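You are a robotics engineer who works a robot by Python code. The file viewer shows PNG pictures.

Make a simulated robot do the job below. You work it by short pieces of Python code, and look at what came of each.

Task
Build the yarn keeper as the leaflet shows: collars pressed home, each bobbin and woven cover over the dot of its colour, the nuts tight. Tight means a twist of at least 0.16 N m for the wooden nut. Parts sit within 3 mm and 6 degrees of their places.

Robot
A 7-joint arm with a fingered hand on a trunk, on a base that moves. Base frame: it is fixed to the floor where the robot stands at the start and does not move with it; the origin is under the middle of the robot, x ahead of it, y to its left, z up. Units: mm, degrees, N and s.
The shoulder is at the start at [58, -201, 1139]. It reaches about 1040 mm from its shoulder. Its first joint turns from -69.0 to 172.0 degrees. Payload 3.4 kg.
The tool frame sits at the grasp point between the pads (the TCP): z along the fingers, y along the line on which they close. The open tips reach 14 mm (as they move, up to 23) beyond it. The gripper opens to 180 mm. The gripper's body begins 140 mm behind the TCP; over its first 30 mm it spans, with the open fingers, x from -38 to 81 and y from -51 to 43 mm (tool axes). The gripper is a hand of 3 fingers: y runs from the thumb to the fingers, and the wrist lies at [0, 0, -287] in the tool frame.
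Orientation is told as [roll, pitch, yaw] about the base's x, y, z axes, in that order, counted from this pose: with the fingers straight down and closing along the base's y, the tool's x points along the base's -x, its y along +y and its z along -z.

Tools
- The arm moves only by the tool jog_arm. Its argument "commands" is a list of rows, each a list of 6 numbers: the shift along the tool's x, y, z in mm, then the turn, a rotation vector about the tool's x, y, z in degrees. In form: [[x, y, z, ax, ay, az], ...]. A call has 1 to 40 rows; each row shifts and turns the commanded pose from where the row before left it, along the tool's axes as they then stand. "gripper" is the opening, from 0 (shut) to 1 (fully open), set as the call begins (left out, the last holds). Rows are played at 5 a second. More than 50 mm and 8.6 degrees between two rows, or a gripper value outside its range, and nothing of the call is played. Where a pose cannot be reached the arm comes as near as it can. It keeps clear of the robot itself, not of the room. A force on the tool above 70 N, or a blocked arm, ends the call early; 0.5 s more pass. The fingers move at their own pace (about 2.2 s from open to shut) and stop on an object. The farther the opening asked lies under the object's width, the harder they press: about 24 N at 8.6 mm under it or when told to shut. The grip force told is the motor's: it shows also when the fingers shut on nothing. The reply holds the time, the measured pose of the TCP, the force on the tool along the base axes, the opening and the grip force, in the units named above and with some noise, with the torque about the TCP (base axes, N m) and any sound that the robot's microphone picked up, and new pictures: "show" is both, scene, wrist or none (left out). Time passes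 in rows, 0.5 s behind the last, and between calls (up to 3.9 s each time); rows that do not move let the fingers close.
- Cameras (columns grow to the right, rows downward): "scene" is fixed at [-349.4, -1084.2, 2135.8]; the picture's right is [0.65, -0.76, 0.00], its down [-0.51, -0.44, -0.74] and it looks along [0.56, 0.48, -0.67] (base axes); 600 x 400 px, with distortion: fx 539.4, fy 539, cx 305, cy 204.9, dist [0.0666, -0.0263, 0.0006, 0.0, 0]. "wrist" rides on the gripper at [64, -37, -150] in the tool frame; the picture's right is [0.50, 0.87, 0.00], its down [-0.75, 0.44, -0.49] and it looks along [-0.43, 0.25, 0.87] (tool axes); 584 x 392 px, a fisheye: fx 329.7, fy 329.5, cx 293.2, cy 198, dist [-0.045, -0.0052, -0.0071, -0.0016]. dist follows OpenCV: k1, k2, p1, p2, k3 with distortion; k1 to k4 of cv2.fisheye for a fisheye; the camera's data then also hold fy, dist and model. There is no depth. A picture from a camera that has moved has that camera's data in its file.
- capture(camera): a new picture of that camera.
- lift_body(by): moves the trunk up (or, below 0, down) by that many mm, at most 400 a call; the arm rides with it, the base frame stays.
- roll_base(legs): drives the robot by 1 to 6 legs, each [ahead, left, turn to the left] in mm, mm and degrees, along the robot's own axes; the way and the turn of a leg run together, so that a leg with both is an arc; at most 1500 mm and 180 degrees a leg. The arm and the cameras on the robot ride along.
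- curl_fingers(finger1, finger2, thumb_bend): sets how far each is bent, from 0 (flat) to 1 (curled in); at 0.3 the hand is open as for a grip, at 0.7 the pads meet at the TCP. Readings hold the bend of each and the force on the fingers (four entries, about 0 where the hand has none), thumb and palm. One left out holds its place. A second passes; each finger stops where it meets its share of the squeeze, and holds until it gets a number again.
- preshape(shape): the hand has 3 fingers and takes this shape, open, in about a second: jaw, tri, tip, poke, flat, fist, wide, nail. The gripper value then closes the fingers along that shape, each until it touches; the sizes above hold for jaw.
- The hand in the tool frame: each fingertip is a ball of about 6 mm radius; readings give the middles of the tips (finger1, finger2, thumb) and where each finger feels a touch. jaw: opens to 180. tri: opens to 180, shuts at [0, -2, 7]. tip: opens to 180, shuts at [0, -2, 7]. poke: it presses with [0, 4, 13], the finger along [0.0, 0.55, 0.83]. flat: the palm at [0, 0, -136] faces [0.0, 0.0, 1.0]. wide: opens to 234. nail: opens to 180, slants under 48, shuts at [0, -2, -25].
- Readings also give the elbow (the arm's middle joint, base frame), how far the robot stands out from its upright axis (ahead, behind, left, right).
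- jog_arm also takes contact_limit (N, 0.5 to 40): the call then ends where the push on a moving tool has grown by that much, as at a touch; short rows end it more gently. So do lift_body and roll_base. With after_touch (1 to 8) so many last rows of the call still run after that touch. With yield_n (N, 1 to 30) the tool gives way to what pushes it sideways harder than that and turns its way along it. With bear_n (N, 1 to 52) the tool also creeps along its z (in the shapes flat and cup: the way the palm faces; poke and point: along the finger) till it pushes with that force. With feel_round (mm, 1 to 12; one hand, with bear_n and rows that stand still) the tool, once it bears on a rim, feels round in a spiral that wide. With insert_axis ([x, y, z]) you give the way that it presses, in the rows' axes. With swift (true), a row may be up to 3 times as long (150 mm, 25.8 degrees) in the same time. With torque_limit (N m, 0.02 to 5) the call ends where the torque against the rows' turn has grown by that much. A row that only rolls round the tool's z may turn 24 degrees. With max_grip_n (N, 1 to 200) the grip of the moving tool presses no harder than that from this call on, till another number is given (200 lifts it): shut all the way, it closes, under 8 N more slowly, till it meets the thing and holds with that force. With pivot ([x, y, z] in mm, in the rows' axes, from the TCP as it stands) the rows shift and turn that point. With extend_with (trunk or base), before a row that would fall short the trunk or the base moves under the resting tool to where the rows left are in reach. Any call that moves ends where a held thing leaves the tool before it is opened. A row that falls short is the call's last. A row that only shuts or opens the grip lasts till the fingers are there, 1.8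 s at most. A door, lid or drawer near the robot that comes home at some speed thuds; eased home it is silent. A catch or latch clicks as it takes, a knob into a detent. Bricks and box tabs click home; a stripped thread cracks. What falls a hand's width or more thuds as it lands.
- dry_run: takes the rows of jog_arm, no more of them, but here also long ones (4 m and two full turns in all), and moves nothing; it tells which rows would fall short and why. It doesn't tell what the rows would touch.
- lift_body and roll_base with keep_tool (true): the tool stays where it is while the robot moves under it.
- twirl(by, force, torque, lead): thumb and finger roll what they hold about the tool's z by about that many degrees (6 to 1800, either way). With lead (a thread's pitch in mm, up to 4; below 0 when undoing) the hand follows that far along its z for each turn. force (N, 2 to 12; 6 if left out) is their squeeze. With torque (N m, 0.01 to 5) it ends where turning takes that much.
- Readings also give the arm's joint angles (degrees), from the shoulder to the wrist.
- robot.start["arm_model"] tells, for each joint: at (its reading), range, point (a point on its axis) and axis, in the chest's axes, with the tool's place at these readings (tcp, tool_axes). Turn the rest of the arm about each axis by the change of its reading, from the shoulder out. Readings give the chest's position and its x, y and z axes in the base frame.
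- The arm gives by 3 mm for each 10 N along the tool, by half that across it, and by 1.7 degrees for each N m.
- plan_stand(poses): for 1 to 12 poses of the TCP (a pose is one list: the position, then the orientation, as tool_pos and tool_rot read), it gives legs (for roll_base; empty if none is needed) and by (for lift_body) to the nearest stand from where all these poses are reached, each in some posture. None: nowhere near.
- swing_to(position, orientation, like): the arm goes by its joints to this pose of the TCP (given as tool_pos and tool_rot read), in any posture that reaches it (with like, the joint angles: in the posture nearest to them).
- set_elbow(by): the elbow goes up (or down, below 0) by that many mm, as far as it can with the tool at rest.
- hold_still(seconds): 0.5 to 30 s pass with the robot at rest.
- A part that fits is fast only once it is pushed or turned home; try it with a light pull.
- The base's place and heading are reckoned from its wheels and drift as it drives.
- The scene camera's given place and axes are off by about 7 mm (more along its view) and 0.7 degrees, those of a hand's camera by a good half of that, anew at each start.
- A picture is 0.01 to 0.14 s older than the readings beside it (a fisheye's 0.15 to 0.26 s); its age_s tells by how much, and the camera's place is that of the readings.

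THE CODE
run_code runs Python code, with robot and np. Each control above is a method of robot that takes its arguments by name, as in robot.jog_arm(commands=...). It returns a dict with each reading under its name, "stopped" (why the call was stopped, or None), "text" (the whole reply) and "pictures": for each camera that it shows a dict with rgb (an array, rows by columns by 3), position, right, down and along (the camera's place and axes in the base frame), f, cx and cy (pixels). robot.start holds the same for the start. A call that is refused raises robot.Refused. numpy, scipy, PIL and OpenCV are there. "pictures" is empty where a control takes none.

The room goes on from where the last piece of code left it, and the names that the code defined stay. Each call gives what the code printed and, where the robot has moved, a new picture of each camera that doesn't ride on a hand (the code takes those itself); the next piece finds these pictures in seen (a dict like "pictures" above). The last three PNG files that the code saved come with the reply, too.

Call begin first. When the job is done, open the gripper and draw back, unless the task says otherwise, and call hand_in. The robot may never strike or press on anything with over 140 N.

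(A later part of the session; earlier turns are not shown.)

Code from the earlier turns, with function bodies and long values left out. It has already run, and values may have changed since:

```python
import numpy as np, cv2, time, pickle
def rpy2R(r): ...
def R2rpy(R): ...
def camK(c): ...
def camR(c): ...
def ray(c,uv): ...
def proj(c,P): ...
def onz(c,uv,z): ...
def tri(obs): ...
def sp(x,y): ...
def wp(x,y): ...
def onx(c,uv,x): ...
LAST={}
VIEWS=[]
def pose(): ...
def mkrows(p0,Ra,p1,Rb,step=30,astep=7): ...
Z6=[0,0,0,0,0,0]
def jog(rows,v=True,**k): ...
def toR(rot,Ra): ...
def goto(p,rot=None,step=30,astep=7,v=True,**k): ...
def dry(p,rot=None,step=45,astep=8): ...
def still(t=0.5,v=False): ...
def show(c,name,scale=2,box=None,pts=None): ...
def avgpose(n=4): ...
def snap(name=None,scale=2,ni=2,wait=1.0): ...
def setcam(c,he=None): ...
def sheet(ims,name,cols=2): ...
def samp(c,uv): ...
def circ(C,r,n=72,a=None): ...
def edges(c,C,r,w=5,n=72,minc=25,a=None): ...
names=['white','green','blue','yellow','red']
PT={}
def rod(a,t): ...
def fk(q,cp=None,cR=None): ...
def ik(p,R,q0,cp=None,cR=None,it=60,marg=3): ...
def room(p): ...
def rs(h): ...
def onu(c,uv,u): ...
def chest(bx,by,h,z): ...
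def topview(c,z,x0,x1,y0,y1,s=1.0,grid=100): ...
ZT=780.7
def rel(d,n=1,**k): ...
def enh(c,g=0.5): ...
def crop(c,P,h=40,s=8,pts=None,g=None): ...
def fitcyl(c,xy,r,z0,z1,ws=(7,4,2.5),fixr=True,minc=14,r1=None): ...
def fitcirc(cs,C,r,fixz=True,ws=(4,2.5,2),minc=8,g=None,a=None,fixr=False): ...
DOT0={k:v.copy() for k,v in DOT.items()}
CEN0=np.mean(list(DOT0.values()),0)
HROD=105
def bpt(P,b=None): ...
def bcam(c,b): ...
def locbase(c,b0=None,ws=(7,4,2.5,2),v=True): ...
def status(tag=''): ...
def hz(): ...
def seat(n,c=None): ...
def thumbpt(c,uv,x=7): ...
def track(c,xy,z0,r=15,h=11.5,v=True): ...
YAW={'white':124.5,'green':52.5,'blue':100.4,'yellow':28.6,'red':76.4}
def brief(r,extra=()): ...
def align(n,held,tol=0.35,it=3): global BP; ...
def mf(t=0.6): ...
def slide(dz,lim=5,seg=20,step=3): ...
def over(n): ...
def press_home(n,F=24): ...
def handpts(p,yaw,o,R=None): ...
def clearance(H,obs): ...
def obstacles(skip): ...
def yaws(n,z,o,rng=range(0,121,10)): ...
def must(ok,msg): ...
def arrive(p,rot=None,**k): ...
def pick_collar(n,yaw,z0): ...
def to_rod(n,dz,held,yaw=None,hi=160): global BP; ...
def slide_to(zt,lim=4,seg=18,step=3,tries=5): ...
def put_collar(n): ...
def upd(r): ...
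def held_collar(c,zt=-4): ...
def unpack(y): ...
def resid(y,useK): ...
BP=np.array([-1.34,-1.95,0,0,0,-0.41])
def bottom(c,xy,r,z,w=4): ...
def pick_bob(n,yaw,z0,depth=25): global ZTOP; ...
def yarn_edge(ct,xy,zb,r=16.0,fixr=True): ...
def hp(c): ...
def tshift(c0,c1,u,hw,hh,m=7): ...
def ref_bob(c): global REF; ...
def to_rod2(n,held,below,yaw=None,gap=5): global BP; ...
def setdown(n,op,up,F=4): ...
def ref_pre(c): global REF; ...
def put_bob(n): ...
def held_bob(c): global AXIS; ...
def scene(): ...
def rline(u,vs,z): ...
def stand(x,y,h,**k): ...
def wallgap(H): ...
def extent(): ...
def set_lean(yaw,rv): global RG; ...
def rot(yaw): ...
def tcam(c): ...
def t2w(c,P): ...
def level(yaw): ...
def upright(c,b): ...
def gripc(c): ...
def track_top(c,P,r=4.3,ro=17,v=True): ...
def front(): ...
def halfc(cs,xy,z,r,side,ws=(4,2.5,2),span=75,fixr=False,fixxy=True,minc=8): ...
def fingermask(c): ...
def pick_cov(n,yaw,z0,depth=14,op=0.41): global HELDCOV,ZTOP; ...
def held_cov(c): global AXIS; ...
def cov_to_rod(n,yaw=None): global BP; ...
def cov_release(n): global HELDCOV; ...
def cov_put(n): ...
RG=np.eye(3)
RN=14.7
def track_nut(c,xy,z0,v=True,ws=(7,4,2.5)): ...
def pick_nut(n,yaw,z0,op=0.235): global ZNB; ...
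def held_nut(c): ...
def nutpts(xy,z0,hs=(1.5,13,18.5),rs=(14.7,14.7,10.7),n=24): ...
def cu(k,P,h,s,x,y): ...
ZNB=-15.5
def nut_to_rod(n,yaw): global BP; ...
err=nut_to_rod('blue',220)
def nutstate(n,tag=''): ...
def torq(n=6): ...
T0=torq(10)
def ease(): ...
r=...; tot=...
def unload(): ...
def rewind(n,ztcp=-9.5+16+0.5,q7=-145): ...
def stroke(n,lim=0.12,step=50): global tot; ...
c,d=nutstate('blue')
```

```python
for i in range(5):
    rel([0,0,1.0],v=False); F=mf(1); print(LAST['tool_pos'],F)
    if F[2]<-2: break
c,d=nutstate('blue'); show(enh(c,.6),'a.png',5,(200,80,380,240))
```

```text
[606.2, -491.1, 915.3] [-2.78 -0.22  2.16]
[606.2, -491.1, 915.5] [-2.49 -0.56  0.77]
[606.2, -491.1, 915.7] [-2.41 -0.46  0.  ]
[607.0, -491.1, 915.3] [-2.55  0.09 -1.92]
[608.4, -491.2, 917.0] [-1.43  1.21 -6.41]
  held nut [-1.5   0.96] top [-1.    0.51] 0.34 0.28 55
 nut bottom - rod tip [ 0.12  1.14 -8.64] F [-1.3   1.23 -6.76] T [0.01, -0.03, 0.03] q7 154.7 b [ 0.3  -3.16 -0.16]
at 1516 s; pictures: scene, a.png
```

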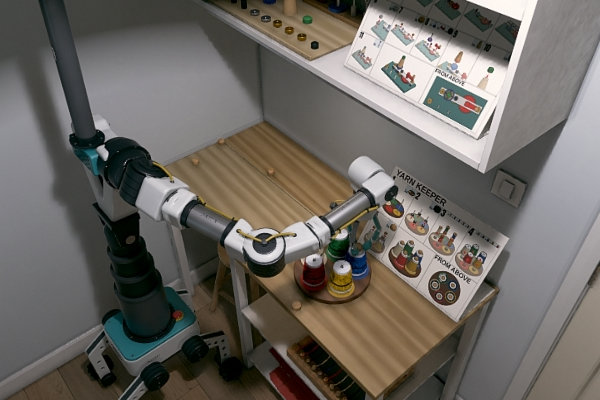

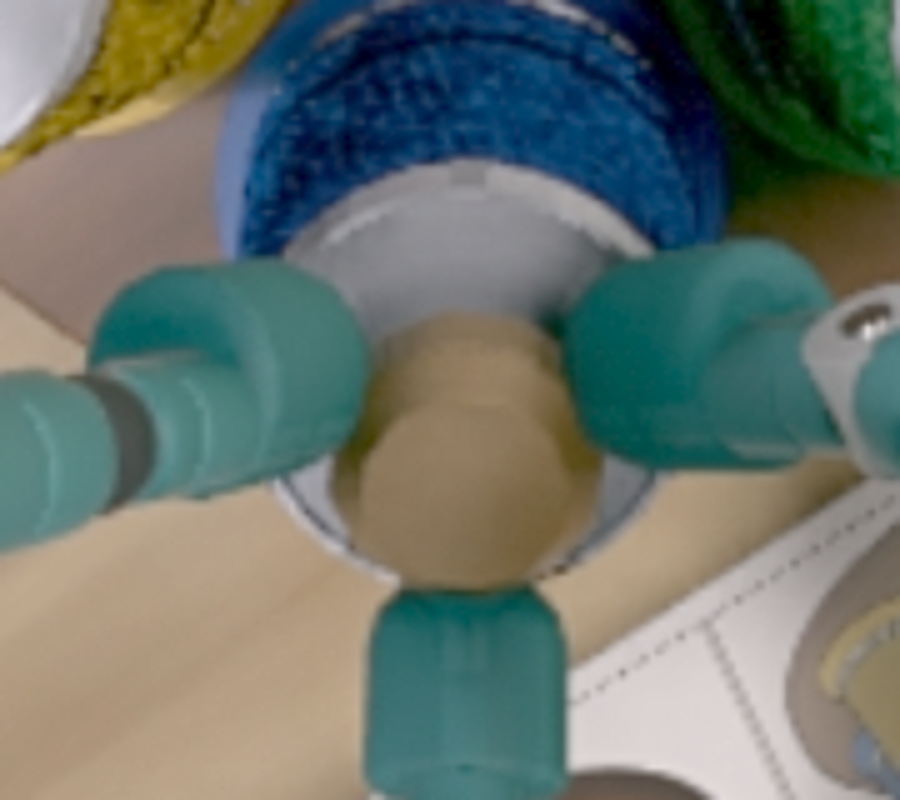

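```python
rel([0,0,-2],2); print(mf())
rewind('blue',7.0)
done=stroke('blue'); c,d=nutstate('blue'); show(enh(c,.6),'a.png',5,(200,80,380,240))
```

```text
t 1517.2 pos [608.2, -491.1, 916.9] rot [0.1, -0.1, -76.8] F [1.0, 0.7, 0.0] T [-0.01, 0.05, 0.06] open 26.1 gf 10.3 | stop: None
[-0.02  0.19 -1.36]
  regrip [ 0.06 -0.59  0.14] 24.5 [-0.09  2.87 -0.26] [[12.3, 8.4, 6.6], [-12.9, 6.9, 6.7], [-1.3, -13.9, 7.2]]
  turned 651 z 916.5 F [0.6, -0.44, 3.25] T [-0.02  0.01  0.03] None []
  turned 700 z 916.7 F [0.73, -0.33, 3.18] T [-0.    0.03  0.01] None []
  turned 750 z 916.7 F [-1.29, -2.69, 2.22] T [-0.02  0.01 -0.01] None []
  turned 800 z 916.2 F [-2.62, -1.17, 2.43] T [-0.03  0.03  0.01] None []
  turned 850 z 916.3 F [-1.07, 1.89, 1.46] T [-0.01  0.03  0.03] None []
  turned 899 z 915.4 F [-1.21, 2.32, 3.61] T [0.02 0.03 0.03] None []
  held nut [0.47 0.78] top [0.39 0.54] 0.28 0.26 49
 nut bottom - rod tip [ 0.23  1.51 -9.61] F [-0.86  2.5   3.33] T [0.01, 0.02, 0.03] q7 154.5 b [-1.13 -2.57 -0.14]
at 1566 s; pictures: scene, b.png, a.png
```

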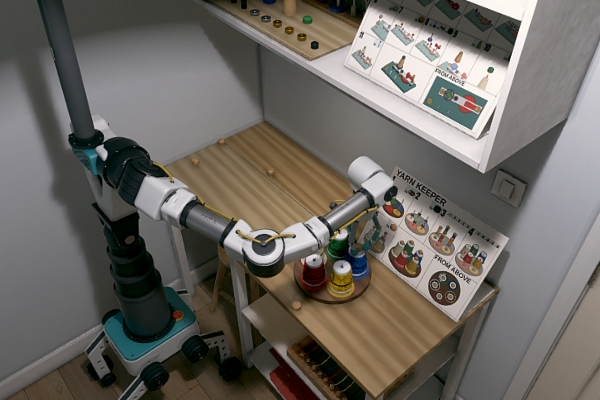

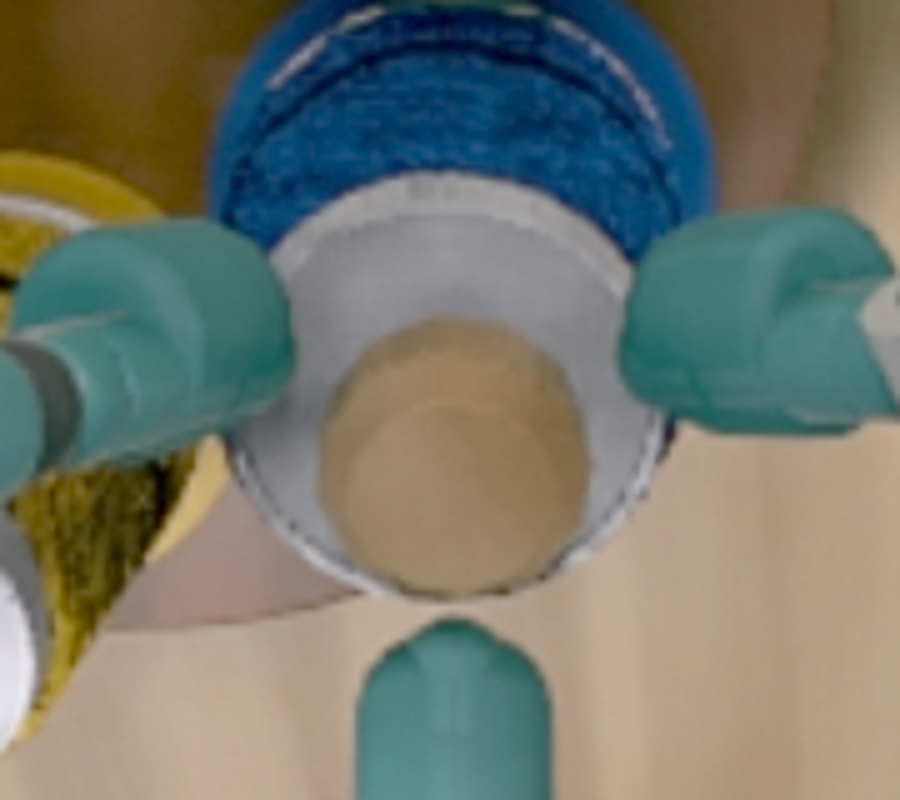

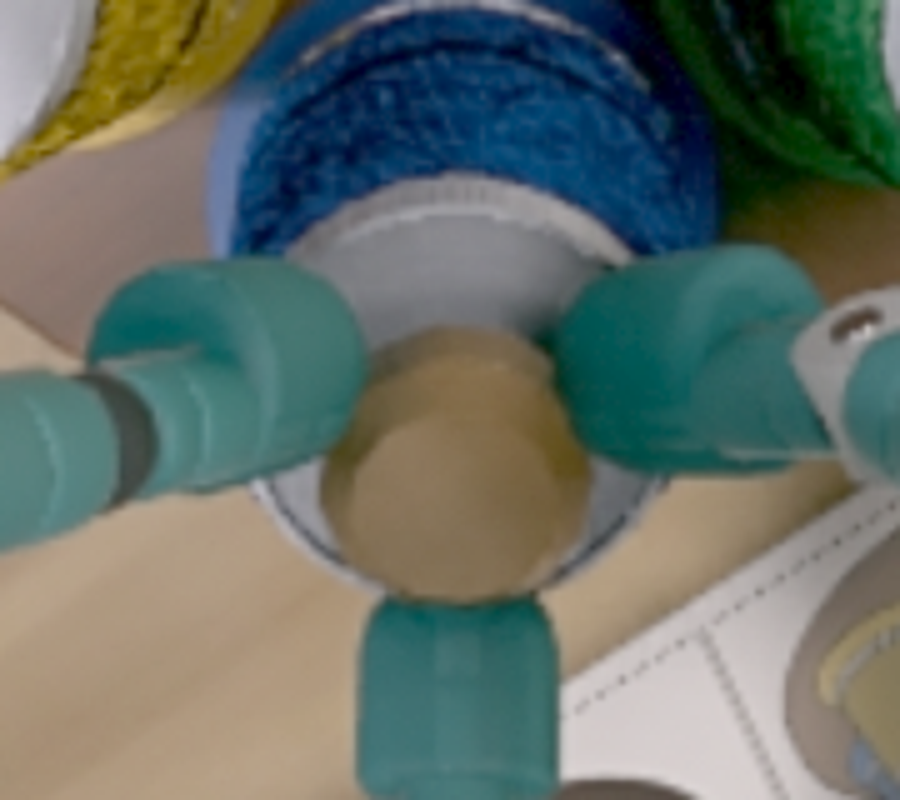

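```python
def nut_h(n,c):
    b,E=locbase(c,v=False); cb=bcam(c,b); ax=DOT0[n][:2]; z0=CEN0[2]+93
    x,e,E=fitcyl(enh(cb,.7),ax,RN,z0+4.5,z0+14.8,minc=5,ws=(4,2.5,2))
    d=np.r_[ax,z0+10]-cb['position']; hd=np.linalg.norm(d[:2]); off=(x[:2]-ax)@d[:2]/hd
    return round(93+off*(-d[2])/hd,2),e
for k in VIEWS[-22:]:
    if k['open']>35 and np.linalg.norm(k['tp'][:2]-DOT0['blue'][:2])<10: print(k['id'],nut_h('blue',k))
for j in range(2):
    rewind('blue',6.0); print(nut_h('blue',VIEWS[-1]))
    done=stroke('blue')
    if done: break
c,d=nutstate('blue'); show(enh(c,.6),'a.png',5,(200,80,380,240))
```

```text
290 (np.float64(94.95), 0.14)
291 (np.float64(95.06), 0.13)
294 (np.float64(94.7), 0.27)
295 (np.float64(94.41), 0.21)
296 (np.float64(94.26), 0.2)
  regrip [-0.19  0.04 -0.51] 24.8 [ 0.58  0.02 -0.08] [[13.3, 6.2, 6.9], [-12.5, 7.3, 6.1], [0.6, -14.7, 5.8]]
(np.float64(93.71), 0.28)
  turned 949 z 914.8 F [-0.3, -1.67, 3.73] T [-0.07 -0.02  0.03] None []
  turned 999 z 914.4 F [-2.03, 0.59, 3.99] T [-0.02  0.01  0.02] None []
  turned 1048 z 915.1 F [-1.05, 2.59, 1.74] T [ 0.   -0.    0.02] None []
  turned 1098 z 913.6 F [0.2, 3.29, 3.28] T [0.04 0.04 0.03] None []
  turned 1148 z 915.0 F [0.69, 2.45, 3.55] T [0.01 0.01 0.  ] None []
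  turned 1199 z 914.8 F [4.49, -1.76, 3.7] T [ 0.03 -0.03  0.05] None []
  regrip [0.1  0.29 0.78] 25.2 [-1.36  1.15  0.  ] [[11.7, 7.9, 6.1], [-11.5, 6.3, 5.7], [0.8, -14.3, 6.3]]
(np.float64(92.87), 0.3)
  turned 1248 z 914.2 F [-1.06, 1.57, 3.09] T [0.   0.04 0.04] None []
  turned 1298 z 914.4 F [3.44, 0.3, 2.61] T [0.   0.02 0.03] None []
  turned 1348 z 914.2 F [3.02, -0.9, 2.91] T [ 0.02 -0.02  0.04] None []
  turned 1398 z 913.9 F [0.73, -3.68, 3.48] T [ 0.01 -0.03  0.02] None []
  turned 1445 z 912.7 F [-3.46, 1.01, 2.66] T [ 0.04 -0.03  0.2 ] stopped in row 10: the torque grew by the amount asked; the commanded pose is now the measured one []
  held nut [2.15 0.95] top [2.53 1.43] 0.29 0.18 40
 nut bottom - rod tip [  0.07  -0.4  -12.61] F [-3.72  1.07  2.49] T [0.07, -0.02, 0.24] q7 102.0 b [-0.11 -3.26 -0.22]
at 1655 s; pictures: scene, b.png, a.png
```

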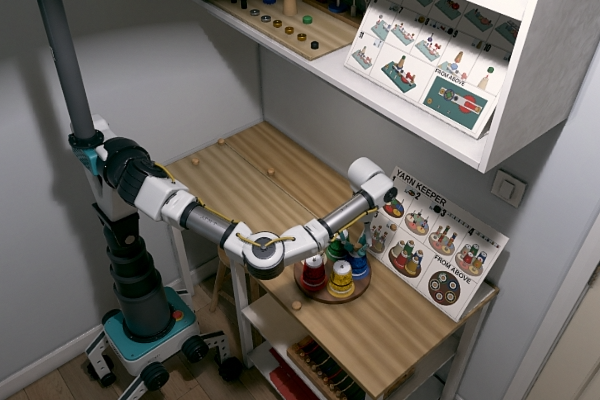

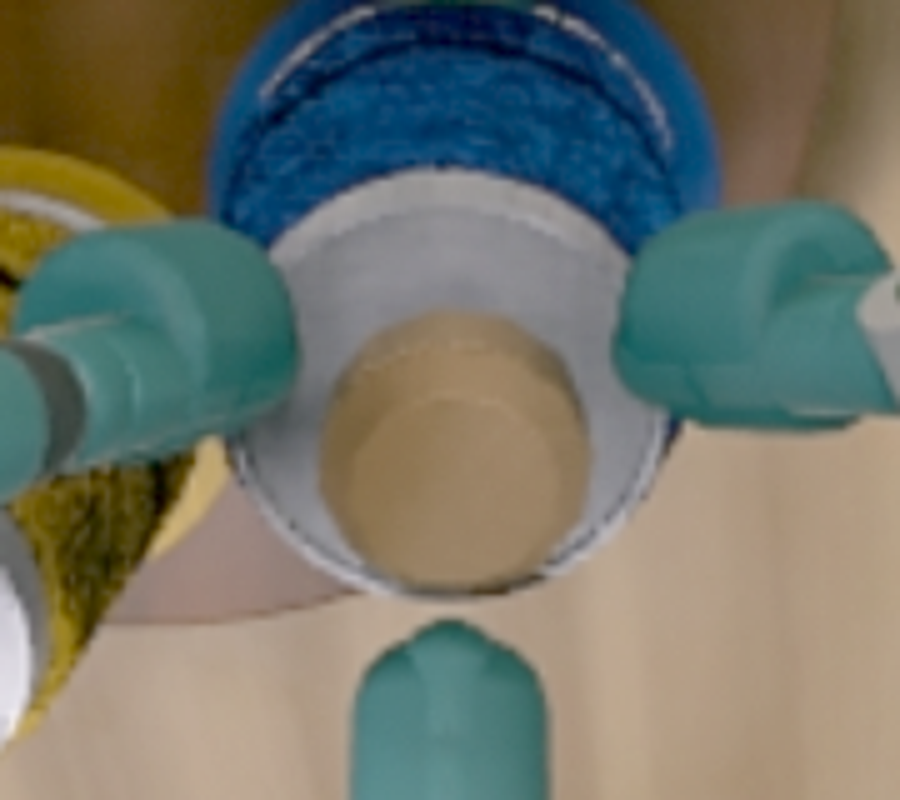

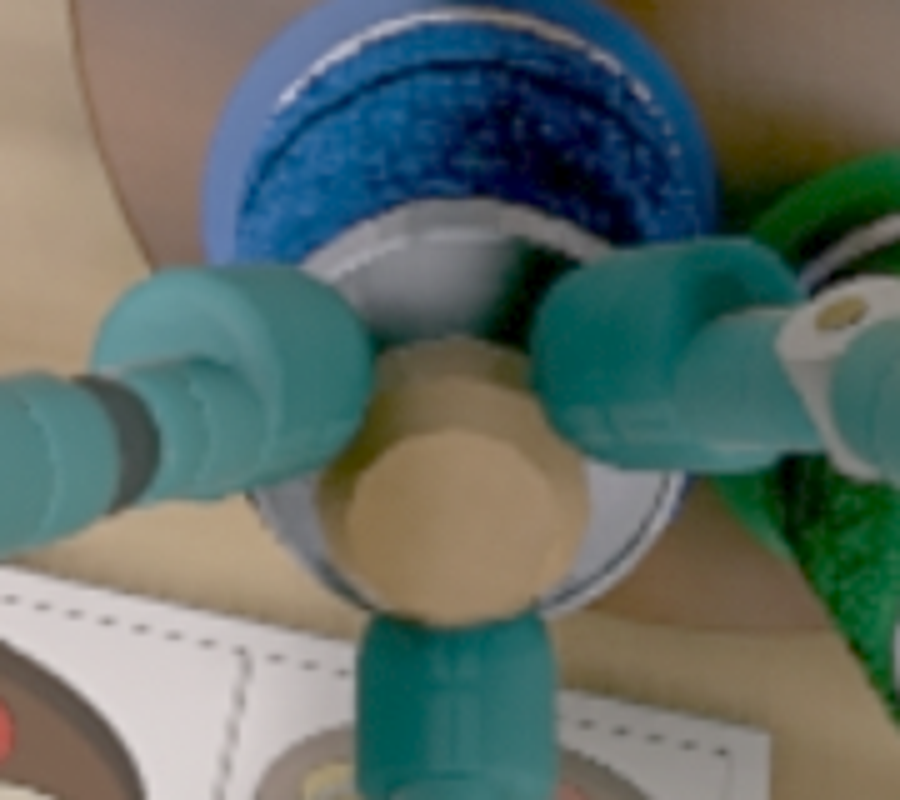

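```python
def tighten(goal=0.235):
    T=torq(10); print('  twist',T,'F',LAST['mean force'])
    for i in range(10):
        if T[2]>=goal: break
        must(LAST['joint angles'][-1]<168,'wrist at its end')
        r=jog([[0,0,0,0,0,1.0]]*2,v=False); T=torq(8); print('  +2 deg: twist',T,'yaw',LAST['tool_rot'][2],'F',LAST['mean force'],[l for l in r['text'].split('\n') if l.split(':')[0] not in r and not l.startswith(('joints','stopped'))])
    return T[2]
ease(); print(tighten())
```

```text
twist [0.04 0.   0.21] F [-2.23, -0.37, 1.8]
  +2 deg: twist [0.03 0.02 0.23] yaw -26.9 F [-2.04, -0.64, 2.06] []
  +2 deg: twist [0.04 0.02 0.25] yaw -29.0 F [-2.85, -0.63, 0.66] []
0.25375000000000003
at 1671 s; pictures: scene
```

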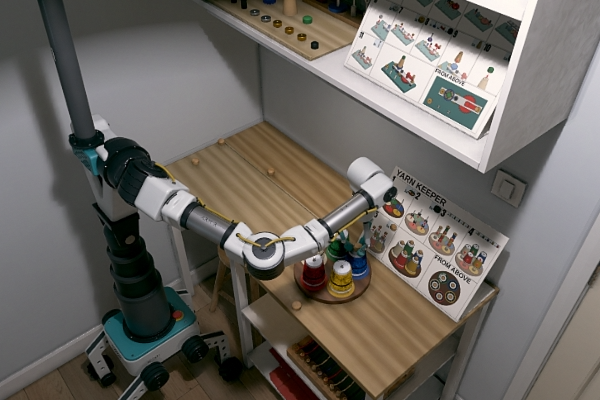

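```python
r=jog([Z6]*5,gripper=0.22)
print(r['text'])
r=rel([0,0,60],4)
print(pose())
import inspect
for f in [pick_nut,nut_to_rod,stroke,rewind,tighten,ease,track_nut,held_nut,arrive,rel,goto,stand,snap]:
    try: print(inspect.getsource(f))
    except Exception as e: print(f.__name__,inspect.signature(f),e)
```

```text
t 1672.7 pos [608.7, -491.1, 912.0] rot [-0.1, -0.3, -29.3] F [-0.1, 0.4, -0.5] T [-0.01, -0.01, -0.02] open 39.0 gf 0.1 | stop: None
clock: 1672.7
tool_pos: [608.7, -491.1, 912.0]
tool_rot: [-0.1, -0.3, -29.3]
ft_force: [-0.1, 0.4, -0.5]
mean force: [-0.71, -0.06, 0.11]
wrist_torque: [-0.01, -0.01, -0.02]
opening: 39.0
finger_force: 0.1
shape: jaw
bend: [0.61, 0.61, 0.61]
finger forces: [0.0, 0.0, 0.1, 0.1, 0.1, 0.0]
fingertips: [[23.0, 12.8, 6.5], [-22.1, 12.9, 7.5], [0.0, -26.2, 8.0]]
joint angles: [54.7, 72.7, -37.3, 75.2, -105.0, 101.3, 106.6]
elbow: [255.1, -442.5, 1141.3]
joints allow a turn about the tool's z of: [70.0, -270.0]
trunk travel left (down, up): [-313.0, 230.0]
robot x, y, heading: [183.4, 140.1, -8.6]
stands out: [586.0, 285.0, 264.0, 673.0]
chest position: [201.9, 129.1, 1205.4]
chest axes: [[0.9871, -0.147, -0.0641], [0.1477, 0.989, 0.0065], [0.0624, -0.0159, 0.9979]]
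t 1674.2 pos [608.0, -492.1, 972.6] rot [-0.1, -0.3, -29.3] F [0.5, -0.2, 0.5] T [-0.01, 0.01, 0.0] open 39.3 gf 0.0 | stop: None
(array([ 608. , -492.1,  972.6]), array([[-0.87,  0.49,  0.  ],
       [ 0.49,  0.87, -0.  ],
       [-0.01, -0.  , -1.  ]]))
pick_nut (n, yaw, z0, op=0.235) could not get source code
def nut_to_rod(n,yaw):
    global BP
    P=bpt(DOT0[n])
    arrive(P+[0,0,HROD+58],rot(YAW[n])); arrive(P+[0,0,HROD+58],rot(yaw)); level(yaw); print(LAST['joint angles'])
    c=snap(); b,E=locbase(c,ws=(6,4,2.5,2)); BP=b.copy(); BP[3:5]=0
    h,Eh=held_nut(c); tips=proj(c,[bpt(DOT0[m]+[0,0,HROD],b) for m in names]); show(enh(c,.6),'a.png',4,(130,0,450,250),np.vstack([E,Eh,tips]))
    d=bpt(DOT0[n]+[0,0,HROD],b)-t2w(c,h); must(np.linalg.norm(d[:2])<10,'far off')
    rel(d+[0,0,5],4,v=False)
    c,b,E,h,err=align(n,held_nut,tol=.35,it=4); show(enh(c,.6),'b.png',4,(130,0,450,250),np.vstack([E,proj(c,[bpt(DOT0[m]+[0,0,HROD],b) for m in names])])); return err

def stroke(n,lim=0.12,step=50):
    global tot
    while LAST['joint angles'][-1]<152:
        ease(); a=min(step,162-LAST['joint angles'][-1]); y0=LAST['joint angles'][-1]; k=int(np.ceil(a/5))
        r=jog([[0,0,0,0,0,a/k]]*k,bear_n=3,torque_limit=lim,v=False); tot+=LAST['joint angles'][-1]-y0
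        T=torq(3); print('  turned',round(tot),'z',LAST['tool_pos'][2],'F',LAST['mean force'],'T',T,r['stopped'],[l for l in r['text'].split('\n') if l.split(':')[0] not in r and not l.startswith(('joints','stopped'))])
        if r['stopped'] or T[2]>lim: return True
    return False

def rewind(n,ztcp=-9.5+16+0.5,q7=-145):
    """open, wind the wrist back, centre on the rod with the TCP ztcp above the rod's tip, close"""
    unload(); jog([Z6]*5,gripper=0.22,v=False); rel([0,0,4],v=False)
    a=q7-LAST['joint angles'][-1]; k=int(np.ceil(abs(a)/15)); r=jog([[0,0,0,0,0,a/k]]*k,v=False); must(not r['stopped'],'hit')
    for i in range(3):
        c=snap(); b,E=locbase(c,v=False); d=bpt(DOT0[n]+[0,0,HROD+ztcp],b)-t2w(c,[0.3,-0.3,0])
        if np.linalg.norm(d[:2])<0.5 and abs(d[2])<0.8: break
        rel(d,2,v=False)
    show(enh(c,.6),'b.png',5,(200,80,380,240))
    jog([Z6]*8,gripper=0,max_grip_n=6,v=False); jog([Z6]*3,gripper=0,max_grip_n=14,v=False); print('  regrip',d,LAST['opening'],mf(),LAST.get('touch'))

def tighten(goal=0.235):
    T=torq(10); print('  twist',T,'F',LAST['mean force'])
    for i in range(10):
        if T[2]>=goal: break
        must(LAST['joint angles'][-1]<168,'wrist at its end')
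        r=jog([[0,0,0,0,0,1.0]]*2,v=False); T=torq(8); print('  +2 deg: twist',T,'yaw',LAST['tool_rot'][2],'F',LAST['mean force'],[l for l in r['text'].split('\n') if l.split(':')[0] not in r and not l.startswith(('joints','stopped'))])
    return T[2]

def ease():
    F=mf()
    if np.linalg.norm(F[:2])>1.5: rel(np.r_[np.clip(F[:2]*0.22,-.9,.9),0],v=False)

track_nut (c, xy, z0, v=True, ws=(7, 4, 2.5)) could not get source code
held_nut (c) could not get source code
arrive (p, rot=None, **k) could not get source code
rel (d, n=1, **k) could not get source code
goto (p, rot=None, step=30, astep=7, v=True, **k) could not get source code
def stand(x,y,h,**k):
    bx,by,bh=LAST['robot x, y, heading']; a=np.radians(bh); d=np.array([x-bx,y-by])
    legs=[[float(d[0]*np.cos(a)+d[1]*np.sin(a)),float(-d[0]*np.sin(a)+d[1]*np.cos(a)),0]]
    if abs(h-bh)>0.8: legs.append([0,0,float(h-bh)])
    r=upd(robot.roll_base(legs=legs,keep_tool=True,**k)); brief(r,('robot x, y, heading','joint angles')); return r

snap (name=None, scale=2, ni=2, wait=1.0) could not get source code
at 1674 s; pictures: scene
```

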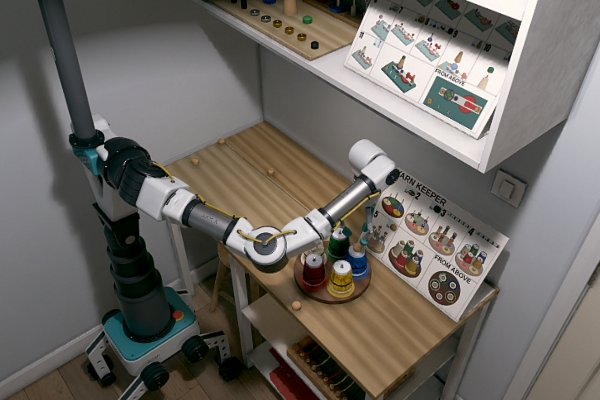

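```python
c=snap(); show(enh(c,.6),'a.png',2)
print(PT, DOT0, BP, ZNB, RG)
import dis
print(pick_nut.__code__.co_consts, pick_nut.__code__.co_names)
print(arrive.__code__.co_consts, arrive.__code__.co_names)
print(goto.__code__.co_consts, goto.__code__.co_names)
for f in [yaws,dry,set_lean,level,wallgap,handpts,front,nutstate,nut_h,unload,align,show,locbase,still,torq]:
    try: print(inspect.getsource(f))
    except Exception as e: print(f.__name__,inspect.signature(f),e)
```

```text
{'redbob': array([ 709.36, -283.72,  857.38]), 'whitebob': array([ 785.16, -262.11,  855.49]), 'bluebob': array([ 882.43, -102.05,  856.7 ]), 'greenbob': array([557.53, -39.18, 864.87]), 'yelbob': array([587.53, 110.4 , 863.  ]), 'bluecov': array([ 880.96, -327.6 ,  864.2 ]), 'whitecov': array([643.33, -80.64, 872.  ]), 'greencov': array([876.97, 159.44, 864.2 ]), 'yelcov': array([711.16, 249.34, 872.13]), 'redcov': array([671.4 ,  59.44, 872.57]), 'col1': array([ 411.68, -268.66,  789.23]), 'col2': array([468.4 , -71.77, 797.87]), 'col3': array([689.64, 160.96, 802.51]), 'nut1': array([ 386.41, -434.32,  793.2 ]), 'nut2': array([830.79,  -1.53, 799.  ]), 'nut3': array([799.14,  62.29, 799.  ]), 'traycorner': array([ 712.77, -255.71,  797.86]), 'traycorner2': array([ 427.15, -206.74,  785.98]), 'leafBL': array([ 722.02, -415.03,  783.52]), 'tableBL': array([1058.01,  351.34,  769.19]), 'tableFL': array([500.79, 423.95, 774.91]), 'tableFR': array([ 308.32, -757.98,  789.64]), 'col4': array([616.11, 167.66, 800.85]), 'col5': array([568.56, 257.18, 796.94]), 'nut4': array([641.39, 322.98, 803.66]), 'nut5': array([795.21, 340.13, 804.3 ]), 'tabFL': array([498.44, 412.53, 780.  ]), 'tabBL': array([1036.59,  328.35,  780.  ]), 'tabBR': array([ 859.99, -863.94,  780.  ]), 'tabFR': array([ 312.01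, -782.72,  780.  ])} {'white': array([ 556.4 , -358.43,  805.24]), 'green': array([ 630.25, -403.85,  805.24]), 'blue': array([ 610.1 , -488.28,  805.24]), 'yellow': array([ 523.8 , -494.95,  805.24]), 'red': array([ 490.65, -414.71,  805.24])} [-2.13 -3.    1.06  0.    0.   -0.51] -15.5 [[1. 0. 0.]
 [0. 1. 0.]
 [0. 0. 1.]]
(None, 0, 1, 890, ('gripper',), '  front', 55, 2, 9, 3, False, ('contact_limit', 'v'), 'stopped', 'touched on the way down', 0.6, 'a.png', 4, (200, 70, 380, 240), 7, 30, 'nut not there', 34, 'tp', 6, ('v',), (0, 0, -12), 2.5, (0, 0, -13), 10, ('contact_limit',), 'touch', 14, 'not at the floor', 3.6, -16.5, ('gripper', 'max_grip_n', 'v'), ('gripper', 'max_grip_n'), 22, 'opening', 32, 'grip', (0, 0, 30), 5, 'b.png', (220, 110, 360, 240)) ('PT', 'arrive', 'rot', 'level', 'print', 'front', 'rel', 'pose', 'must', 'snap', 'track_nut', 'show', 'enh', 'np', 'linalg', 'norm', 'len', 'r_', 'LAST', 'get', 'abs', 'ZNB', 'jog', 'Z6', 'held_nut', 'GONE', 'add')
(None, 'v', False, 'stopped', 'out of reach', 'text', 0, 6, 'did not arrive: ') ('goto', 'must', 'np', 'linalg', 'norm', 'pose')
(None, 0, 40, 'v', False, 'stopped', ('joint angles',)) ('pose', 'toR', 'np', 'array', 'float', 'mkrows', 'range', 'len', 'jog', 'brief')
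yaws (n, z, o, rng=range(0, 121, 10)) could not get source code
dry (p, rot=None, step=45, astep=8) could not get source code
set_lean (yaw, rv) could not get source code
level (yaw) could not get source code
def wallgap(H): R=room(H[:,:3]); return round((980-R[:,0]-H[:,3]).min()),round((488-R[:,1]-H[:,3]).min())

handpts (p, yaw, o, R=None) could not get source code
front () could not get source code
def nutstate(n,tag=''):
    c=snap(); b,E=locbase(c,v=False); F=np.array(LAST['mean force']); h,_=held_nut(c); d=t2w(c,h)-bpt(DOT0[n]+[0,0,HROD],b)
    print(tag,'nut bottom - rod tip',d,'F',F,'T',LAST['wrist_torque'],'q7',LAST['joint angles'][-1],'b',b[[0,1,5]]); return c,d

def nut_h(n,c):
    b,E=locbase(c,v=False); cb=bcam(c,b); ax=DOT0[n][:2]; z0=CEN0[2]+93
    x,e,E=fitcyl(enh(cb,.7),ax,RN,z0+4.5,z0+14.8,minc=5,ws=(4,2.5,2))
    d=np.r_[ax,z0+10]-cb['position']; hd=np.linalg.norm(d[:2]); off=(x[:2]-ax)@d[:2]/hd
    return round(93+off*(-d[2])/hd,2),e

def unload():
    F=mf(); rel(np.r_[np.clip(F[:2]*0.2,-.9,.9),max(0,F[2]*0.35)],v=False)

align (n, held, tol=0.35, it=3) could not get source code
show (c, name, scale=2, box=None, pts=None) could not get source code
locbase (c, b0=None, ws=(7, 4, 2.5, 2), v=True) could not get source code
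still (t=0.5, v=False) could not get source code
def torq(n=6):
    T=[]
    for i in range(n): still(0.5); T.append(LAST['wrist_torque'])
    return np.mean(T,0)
at 1675 s; pictures: scene, a.png
```

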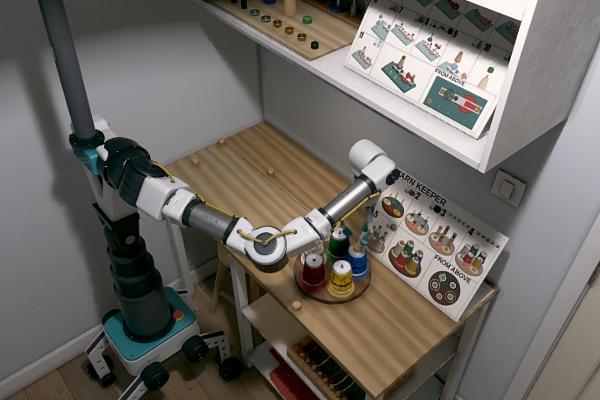

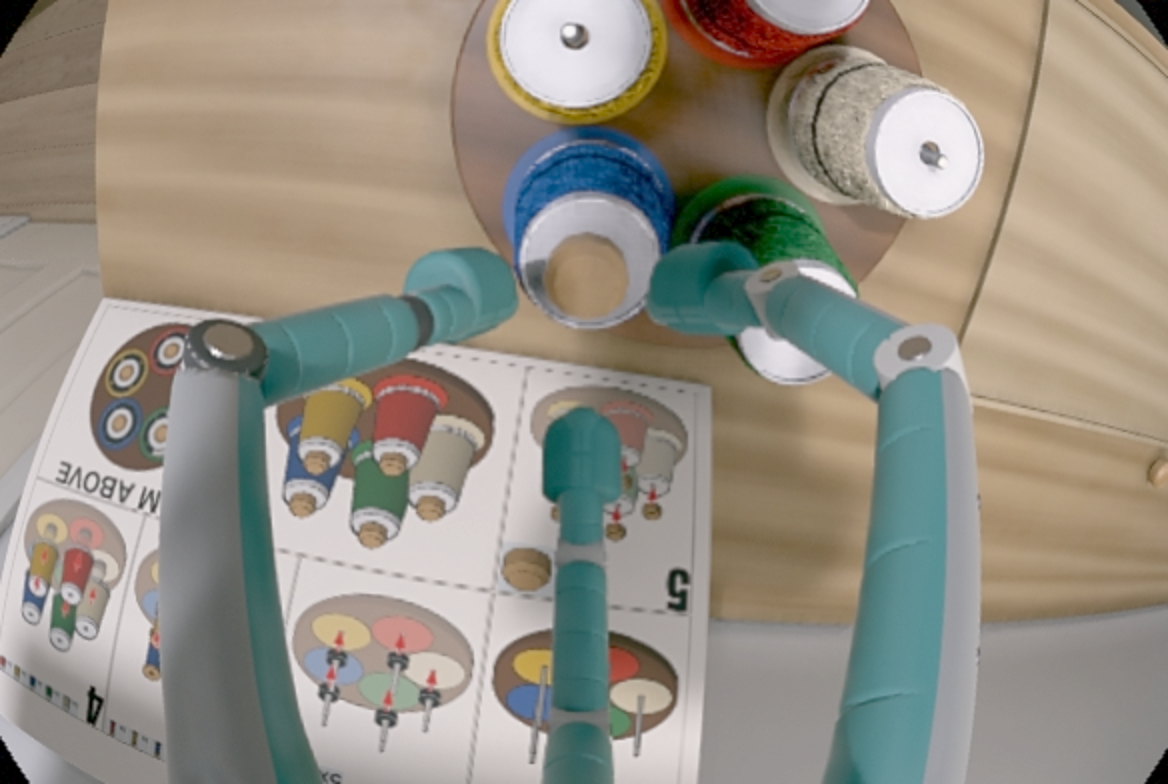

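```python
arrive([608,-492,972],rot(60)); arrive([680,-250,968],rot(60)); arrive([790,40,960],rot(60))
print(LAST['joint angles'],LAST['elbow'])
c=snap(); show(enh(c,.6),'a.png',2,None,proj(c,[np.r_[PT['nut3'][:2],ZT+20]]))
```

```text
[88.4, 18.5, -73.1, 70.2, -100.3, 102.5, 71.3] [549.6, -210.8, 1181.0]
at 1685 s; pictures: scene, a.png
```

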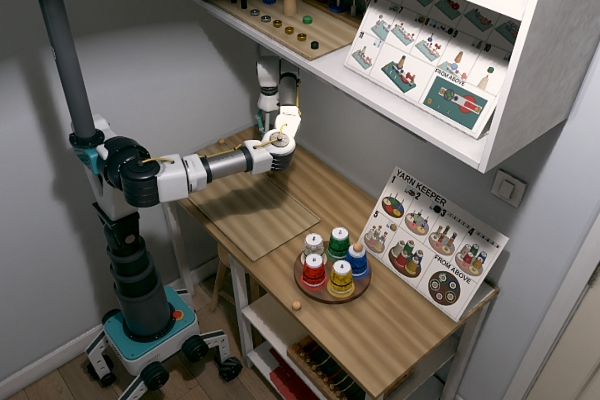

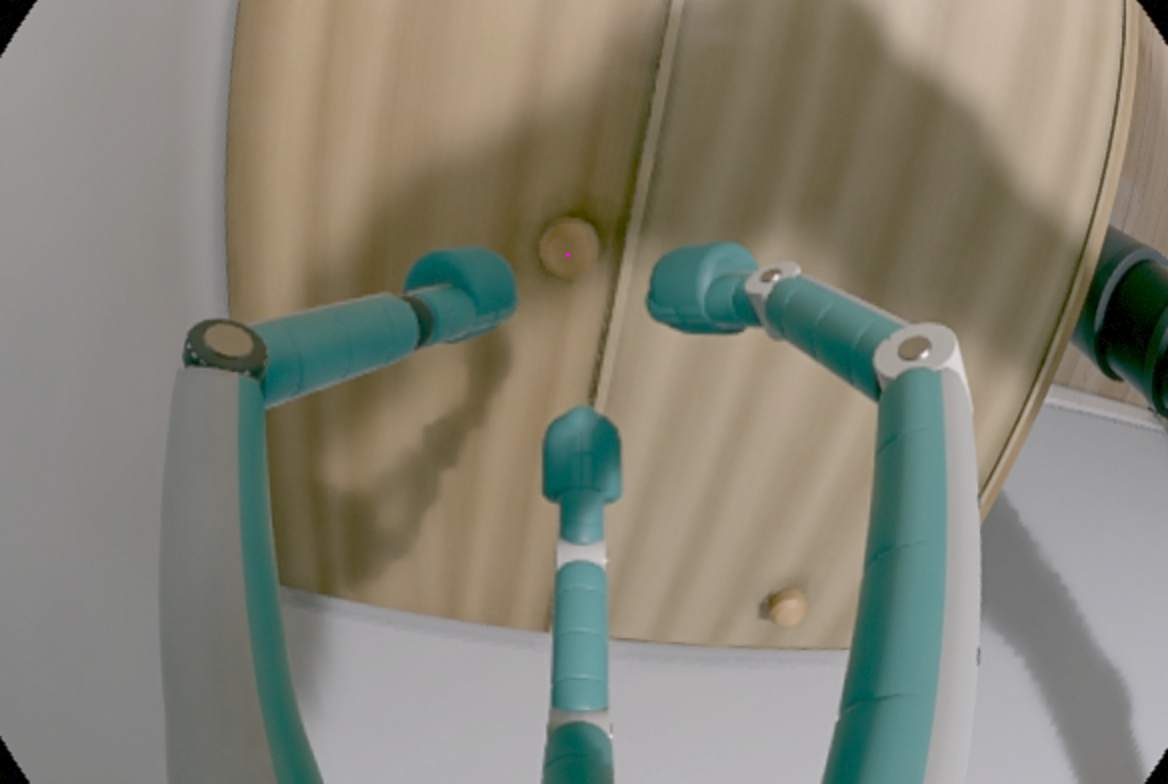

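```python
pick_nut('nut3',81,ZT)
print(LAST['text'] if 'text' in LAST else LAST)
```

```text
front (885, 430)
nut [798.4   59.87] err 0.28 n 56 off [-2.15  0.28]
nut [797.96  61.24] err 0.14 n 56 off [ 0.79 -0.13]
t 1697.4 pos [797.8, 62.2, 796.1] rot [0.0, 0.2, 80.8] F [0.6, 0.4, 0.8] T [0.02, -0.04, 0.01] open 41.8 gf 0.1 | stop: stopped in row 8: the force on the tool changed by as much as was asked; the commanded pose now lies on the row's line, as far along as the tool got
nut [798.86  61.48] err 0.25 n 56 off [-0.04  0.17]
[None, [-25.0, 12.6, 14.2], None]
t 1703.0 pos [798.8, 60.8, 798.0] rot [0.0, 0.2, 80.8] F [0.3, -1.0, 1.1] T [-0.03, -0.01, 0.02] open 27.9 gf 13.5 | stop: None
[[11.4, 8.2, 6.3], [-12.9, 8.4, 7.4], [-0.4, -13.8, 5.4]]
  held nut [1.7  0.84] top [2.53 1.54] 0.18 0.25 55
clock: 1705.6
tool_pos: [798.6, 61.5, 828.3]
tool_rot: [0.0, 0.2, 80.8]
ft_force: [0.2, 0.5, 0.3]
mean force: [-0.18, 0.34, -0.19]
wrist_torque: [-0.01, 0.03, -0.01]
opening: 27.9
finger_force: 13.8
shape: jaw
bend: [0.65, 0.65, 0.64]
finger forces: [12.3, 13.7, 0.0, 0.0, 11.3, 0.0]
fingertips: [[15.5, 8.6, 6.2], [-15.9, 10.3, 6.4], [0.4, -17.5, 6.2]]
touch: [[11.0, 8.3, 5.6], [-12.7, 7.4, 6.8], [-0.8, -13.6, 5.4]]
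joint angles: [79.8, 15.5, -79.0, 65.8, -105.4, 91.2, 49.5]
elbow: [547.4, -190.7, 1117.1]
trunk travel left (down, up): [-311.0, 231.0]
robot x, y, heading: [183.4, 140.2, -8.6]
stands out: [718.0, 285.0, 264.0, 356.0]
chest position: [205.4, 132.3, 1204.4]
chest axes: [[0.9869, -0.1472, -0.0665], [0.1477, 0.989, 0.0025], [0.0654, -0.0123, 0.9978]]
at 1706 s; pictures: scene, a.png, b.png
```

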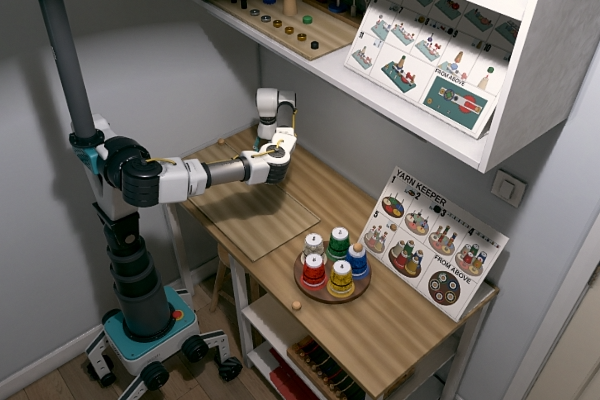

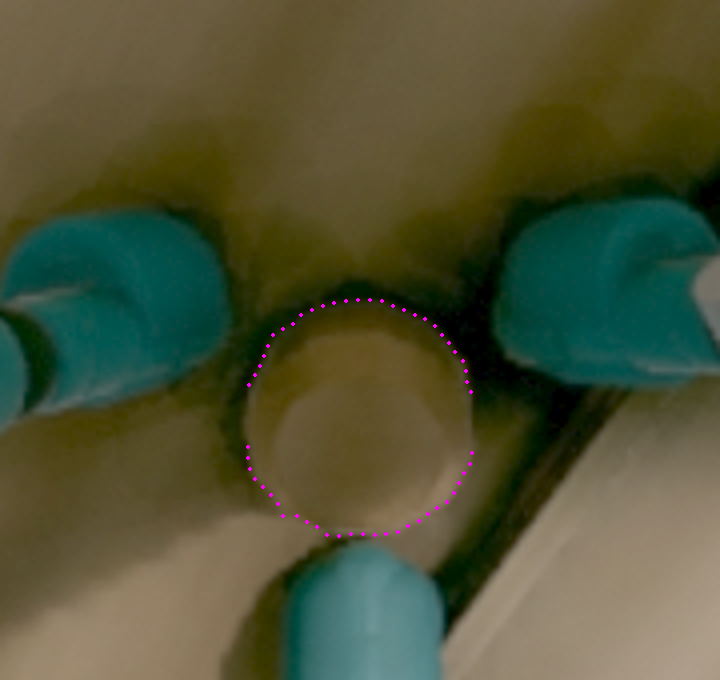

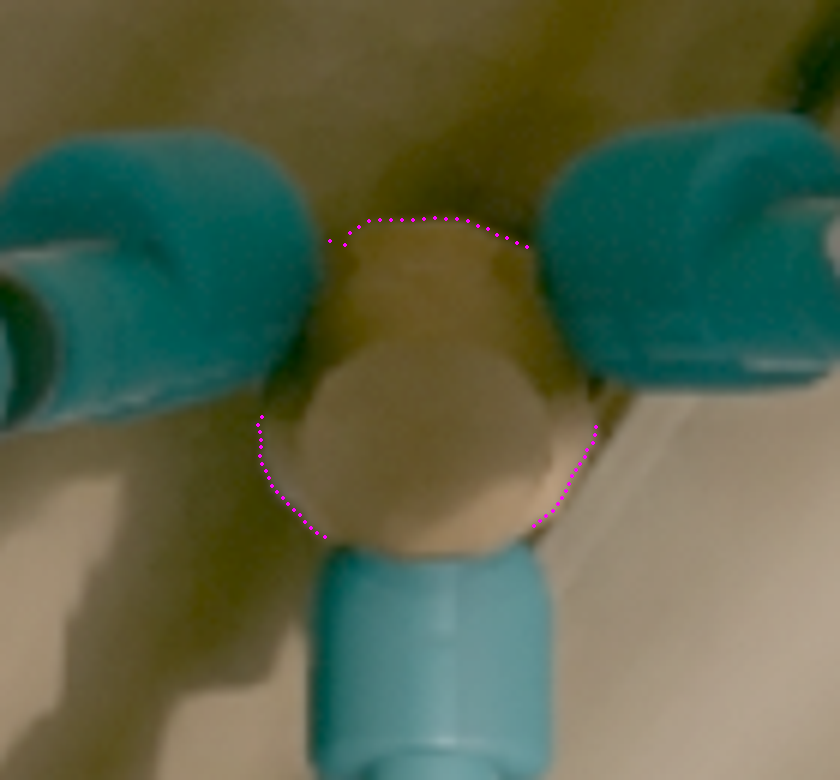

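```python
rel([0,0,135],6); arrive([680,-250,968],rot(81))
err=nut_to_rod('green',235); print(err, LAST['joint angles'])
```

```text
t 1707.4 pos [798.0, 60.3, 961.3] rot [0.0, 0.2, 80.8] F [-0.4, -0.3, 0.3] T [0.02, -0.02, -0.01] open 27.3 gf 13.9 | stop: None
Traceback (most recent call last):
  File "code111", line 2, in <module>
    err=nut_to_rod('green',235); print(err, LAST['joint angles'])
  File "code98", line 8, in nut_to_rod
    arrive(P+[0,0,HROD+58],rot(YAW[n])); arrive(P+[0,0,HROD+58],rot(yaw)); level(yaw); print(LAST['joint angles'])
                                         ~~~~~~^^^^^^^^^^^^^^^^^^^^^^^^^^
RuntimeError: did not arrive: clock: 1717.9
tool_pos: [627.8, -409.6, 966.5]
tool_rot: [-0.1, -0.2, -85.7]
ft_force: [-0.2, 0.0, 0.4]
wrist_torque: [-0.01, 0.0, 0.02]
opening: 27.7
finger_force: 13.9
shape: jaw
bend: [0.65, 0.65, 0.64]
finger forces: [11.5, 14.0, 0.0, 0.0, 10.1, 0.0]
fingertips: [[15.5, 8.6, 6.2], [-14.2, 9.8, 6.3], [0.4, -17.5, 6.2]]
touch: [[10.4, 8.2, 5.7], [-12.0, 7.4, 6.5], [-1.4, -13.4, 6.1]]
joint angles: [55.9, 64.2, -26.6, 84.2, -110.8, 115.6, 173.5]
elbow: [298.6, -425.5, 1119.9]
out of reach, approached as far as the arm can: row 21 (row 21: joint 6, 7 at its end (1 is at the shoulder); short by 1.0 mm and 5.0 degrees)
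joints allow a turn about the tool's z of: [0.0, -340.0]
trunk travel left (down, up): [-311.0, 231.0]
robot x, y, heading: [183.4, 140.2, -8.6]
stands out: [575.0, 285.0, 264.0, 628.0]
chest position: [203.4, 127.3, 1205.5]
chest axes: [[0.987, -0.147, -0.065], [0.1477, 0.989, 0.006], [0.0634, -0.0156, 0.9979]]
at 1718 s; pictures: scene
```

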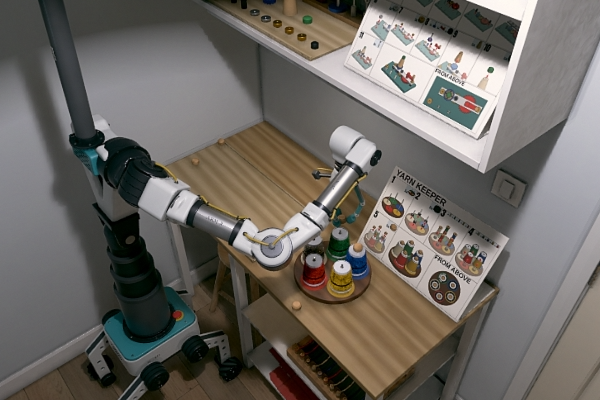

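```python
def spin(q7):
    a=q7-LAST['joint angles'][-1]; k=int(np.ceil(abs(a)/15)); r=jog([[0,0,0,0,0,a/k]]*k,v=False); must(not r['stopped'],'hit'); return r
P=bpt(DOT0['green'])
arrive(P+[0,0,HROD+58],rot(-60)); arrive(P+[0,0,HROD+58],rot(50)); print(LAST['joint angles'])
def nut_to_rod(n,yaw=None):
    global BP
    P=bpt(DOT0[n])
    arrive(P+[0,0,HROD+58],rot(YAW[n])); spin(-143); yaw=LAST['tool_rot'][2]; arrive(P+[0,0,HROD+58],rot(yaw)); level(yaw); print(yaw,LAST['joint angles'])
    c=snap(); b,E=locbase(c,ws=(6,4,2.5,2)); BP=b.copy(); BP[3:5]=0
    h,Eh=held_nut(c); tips=proj(c,[bpt(DOT0[m]+[0,0,HROD],b) for m in names]); show(enh(c,.6),'a.png',4,(130,0,450,250),np.vstack([E,Eh,tips]))
    d=bpt(DOT0[n]+[0,0,HROD],b)-t2w(c,h); must(np.linalg.norm(d[:2])<10,'far off')
    rel(d+[0,0,5],4,v=False)
    c,b,E,h,err=align(n,held_nut,tol=.35,it=4); show(enh(c,.6),'b.png',4,(130,0,450,250),np.vstack([E,proj(c,[bpt(DOT0[m]+[0,0,HROD],b) for m in names])])); return err
err=nut_to_rod('green'); print(err, LAST['joint angles'])
```

```text
[67.4, 69.1, -44.9, 83.3, -102.3, 109.1, 40.1]
-126.7 [70.9, 70.2, -50.3, 83.5, -100.3, 107.2, -142.6]
base [-0.85 -3.24 -0.65 -0.05  0.12 -0.14] inl 114 / 126 med 0.14
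  held nut [1.89 1.15] top [1.89 1.27] 0.18 0.17 52
base [-0.88 -3.55 -0.26 -0.16  0.35 -0.17] inl 122 / 139 med 0.13
  held nut [1.94 1.33] top [1.87 1.52] 0.19 0.28 51
  rod tip - part [-0.05  0.02 -4.73] TCP over tip 21.2
0.05416976758947102 [66.9, 70.8, -51.3, 84.4, -100.3, 102.4, -142.1]
at 1733 s; pictures: scene, a.png, b.png
```

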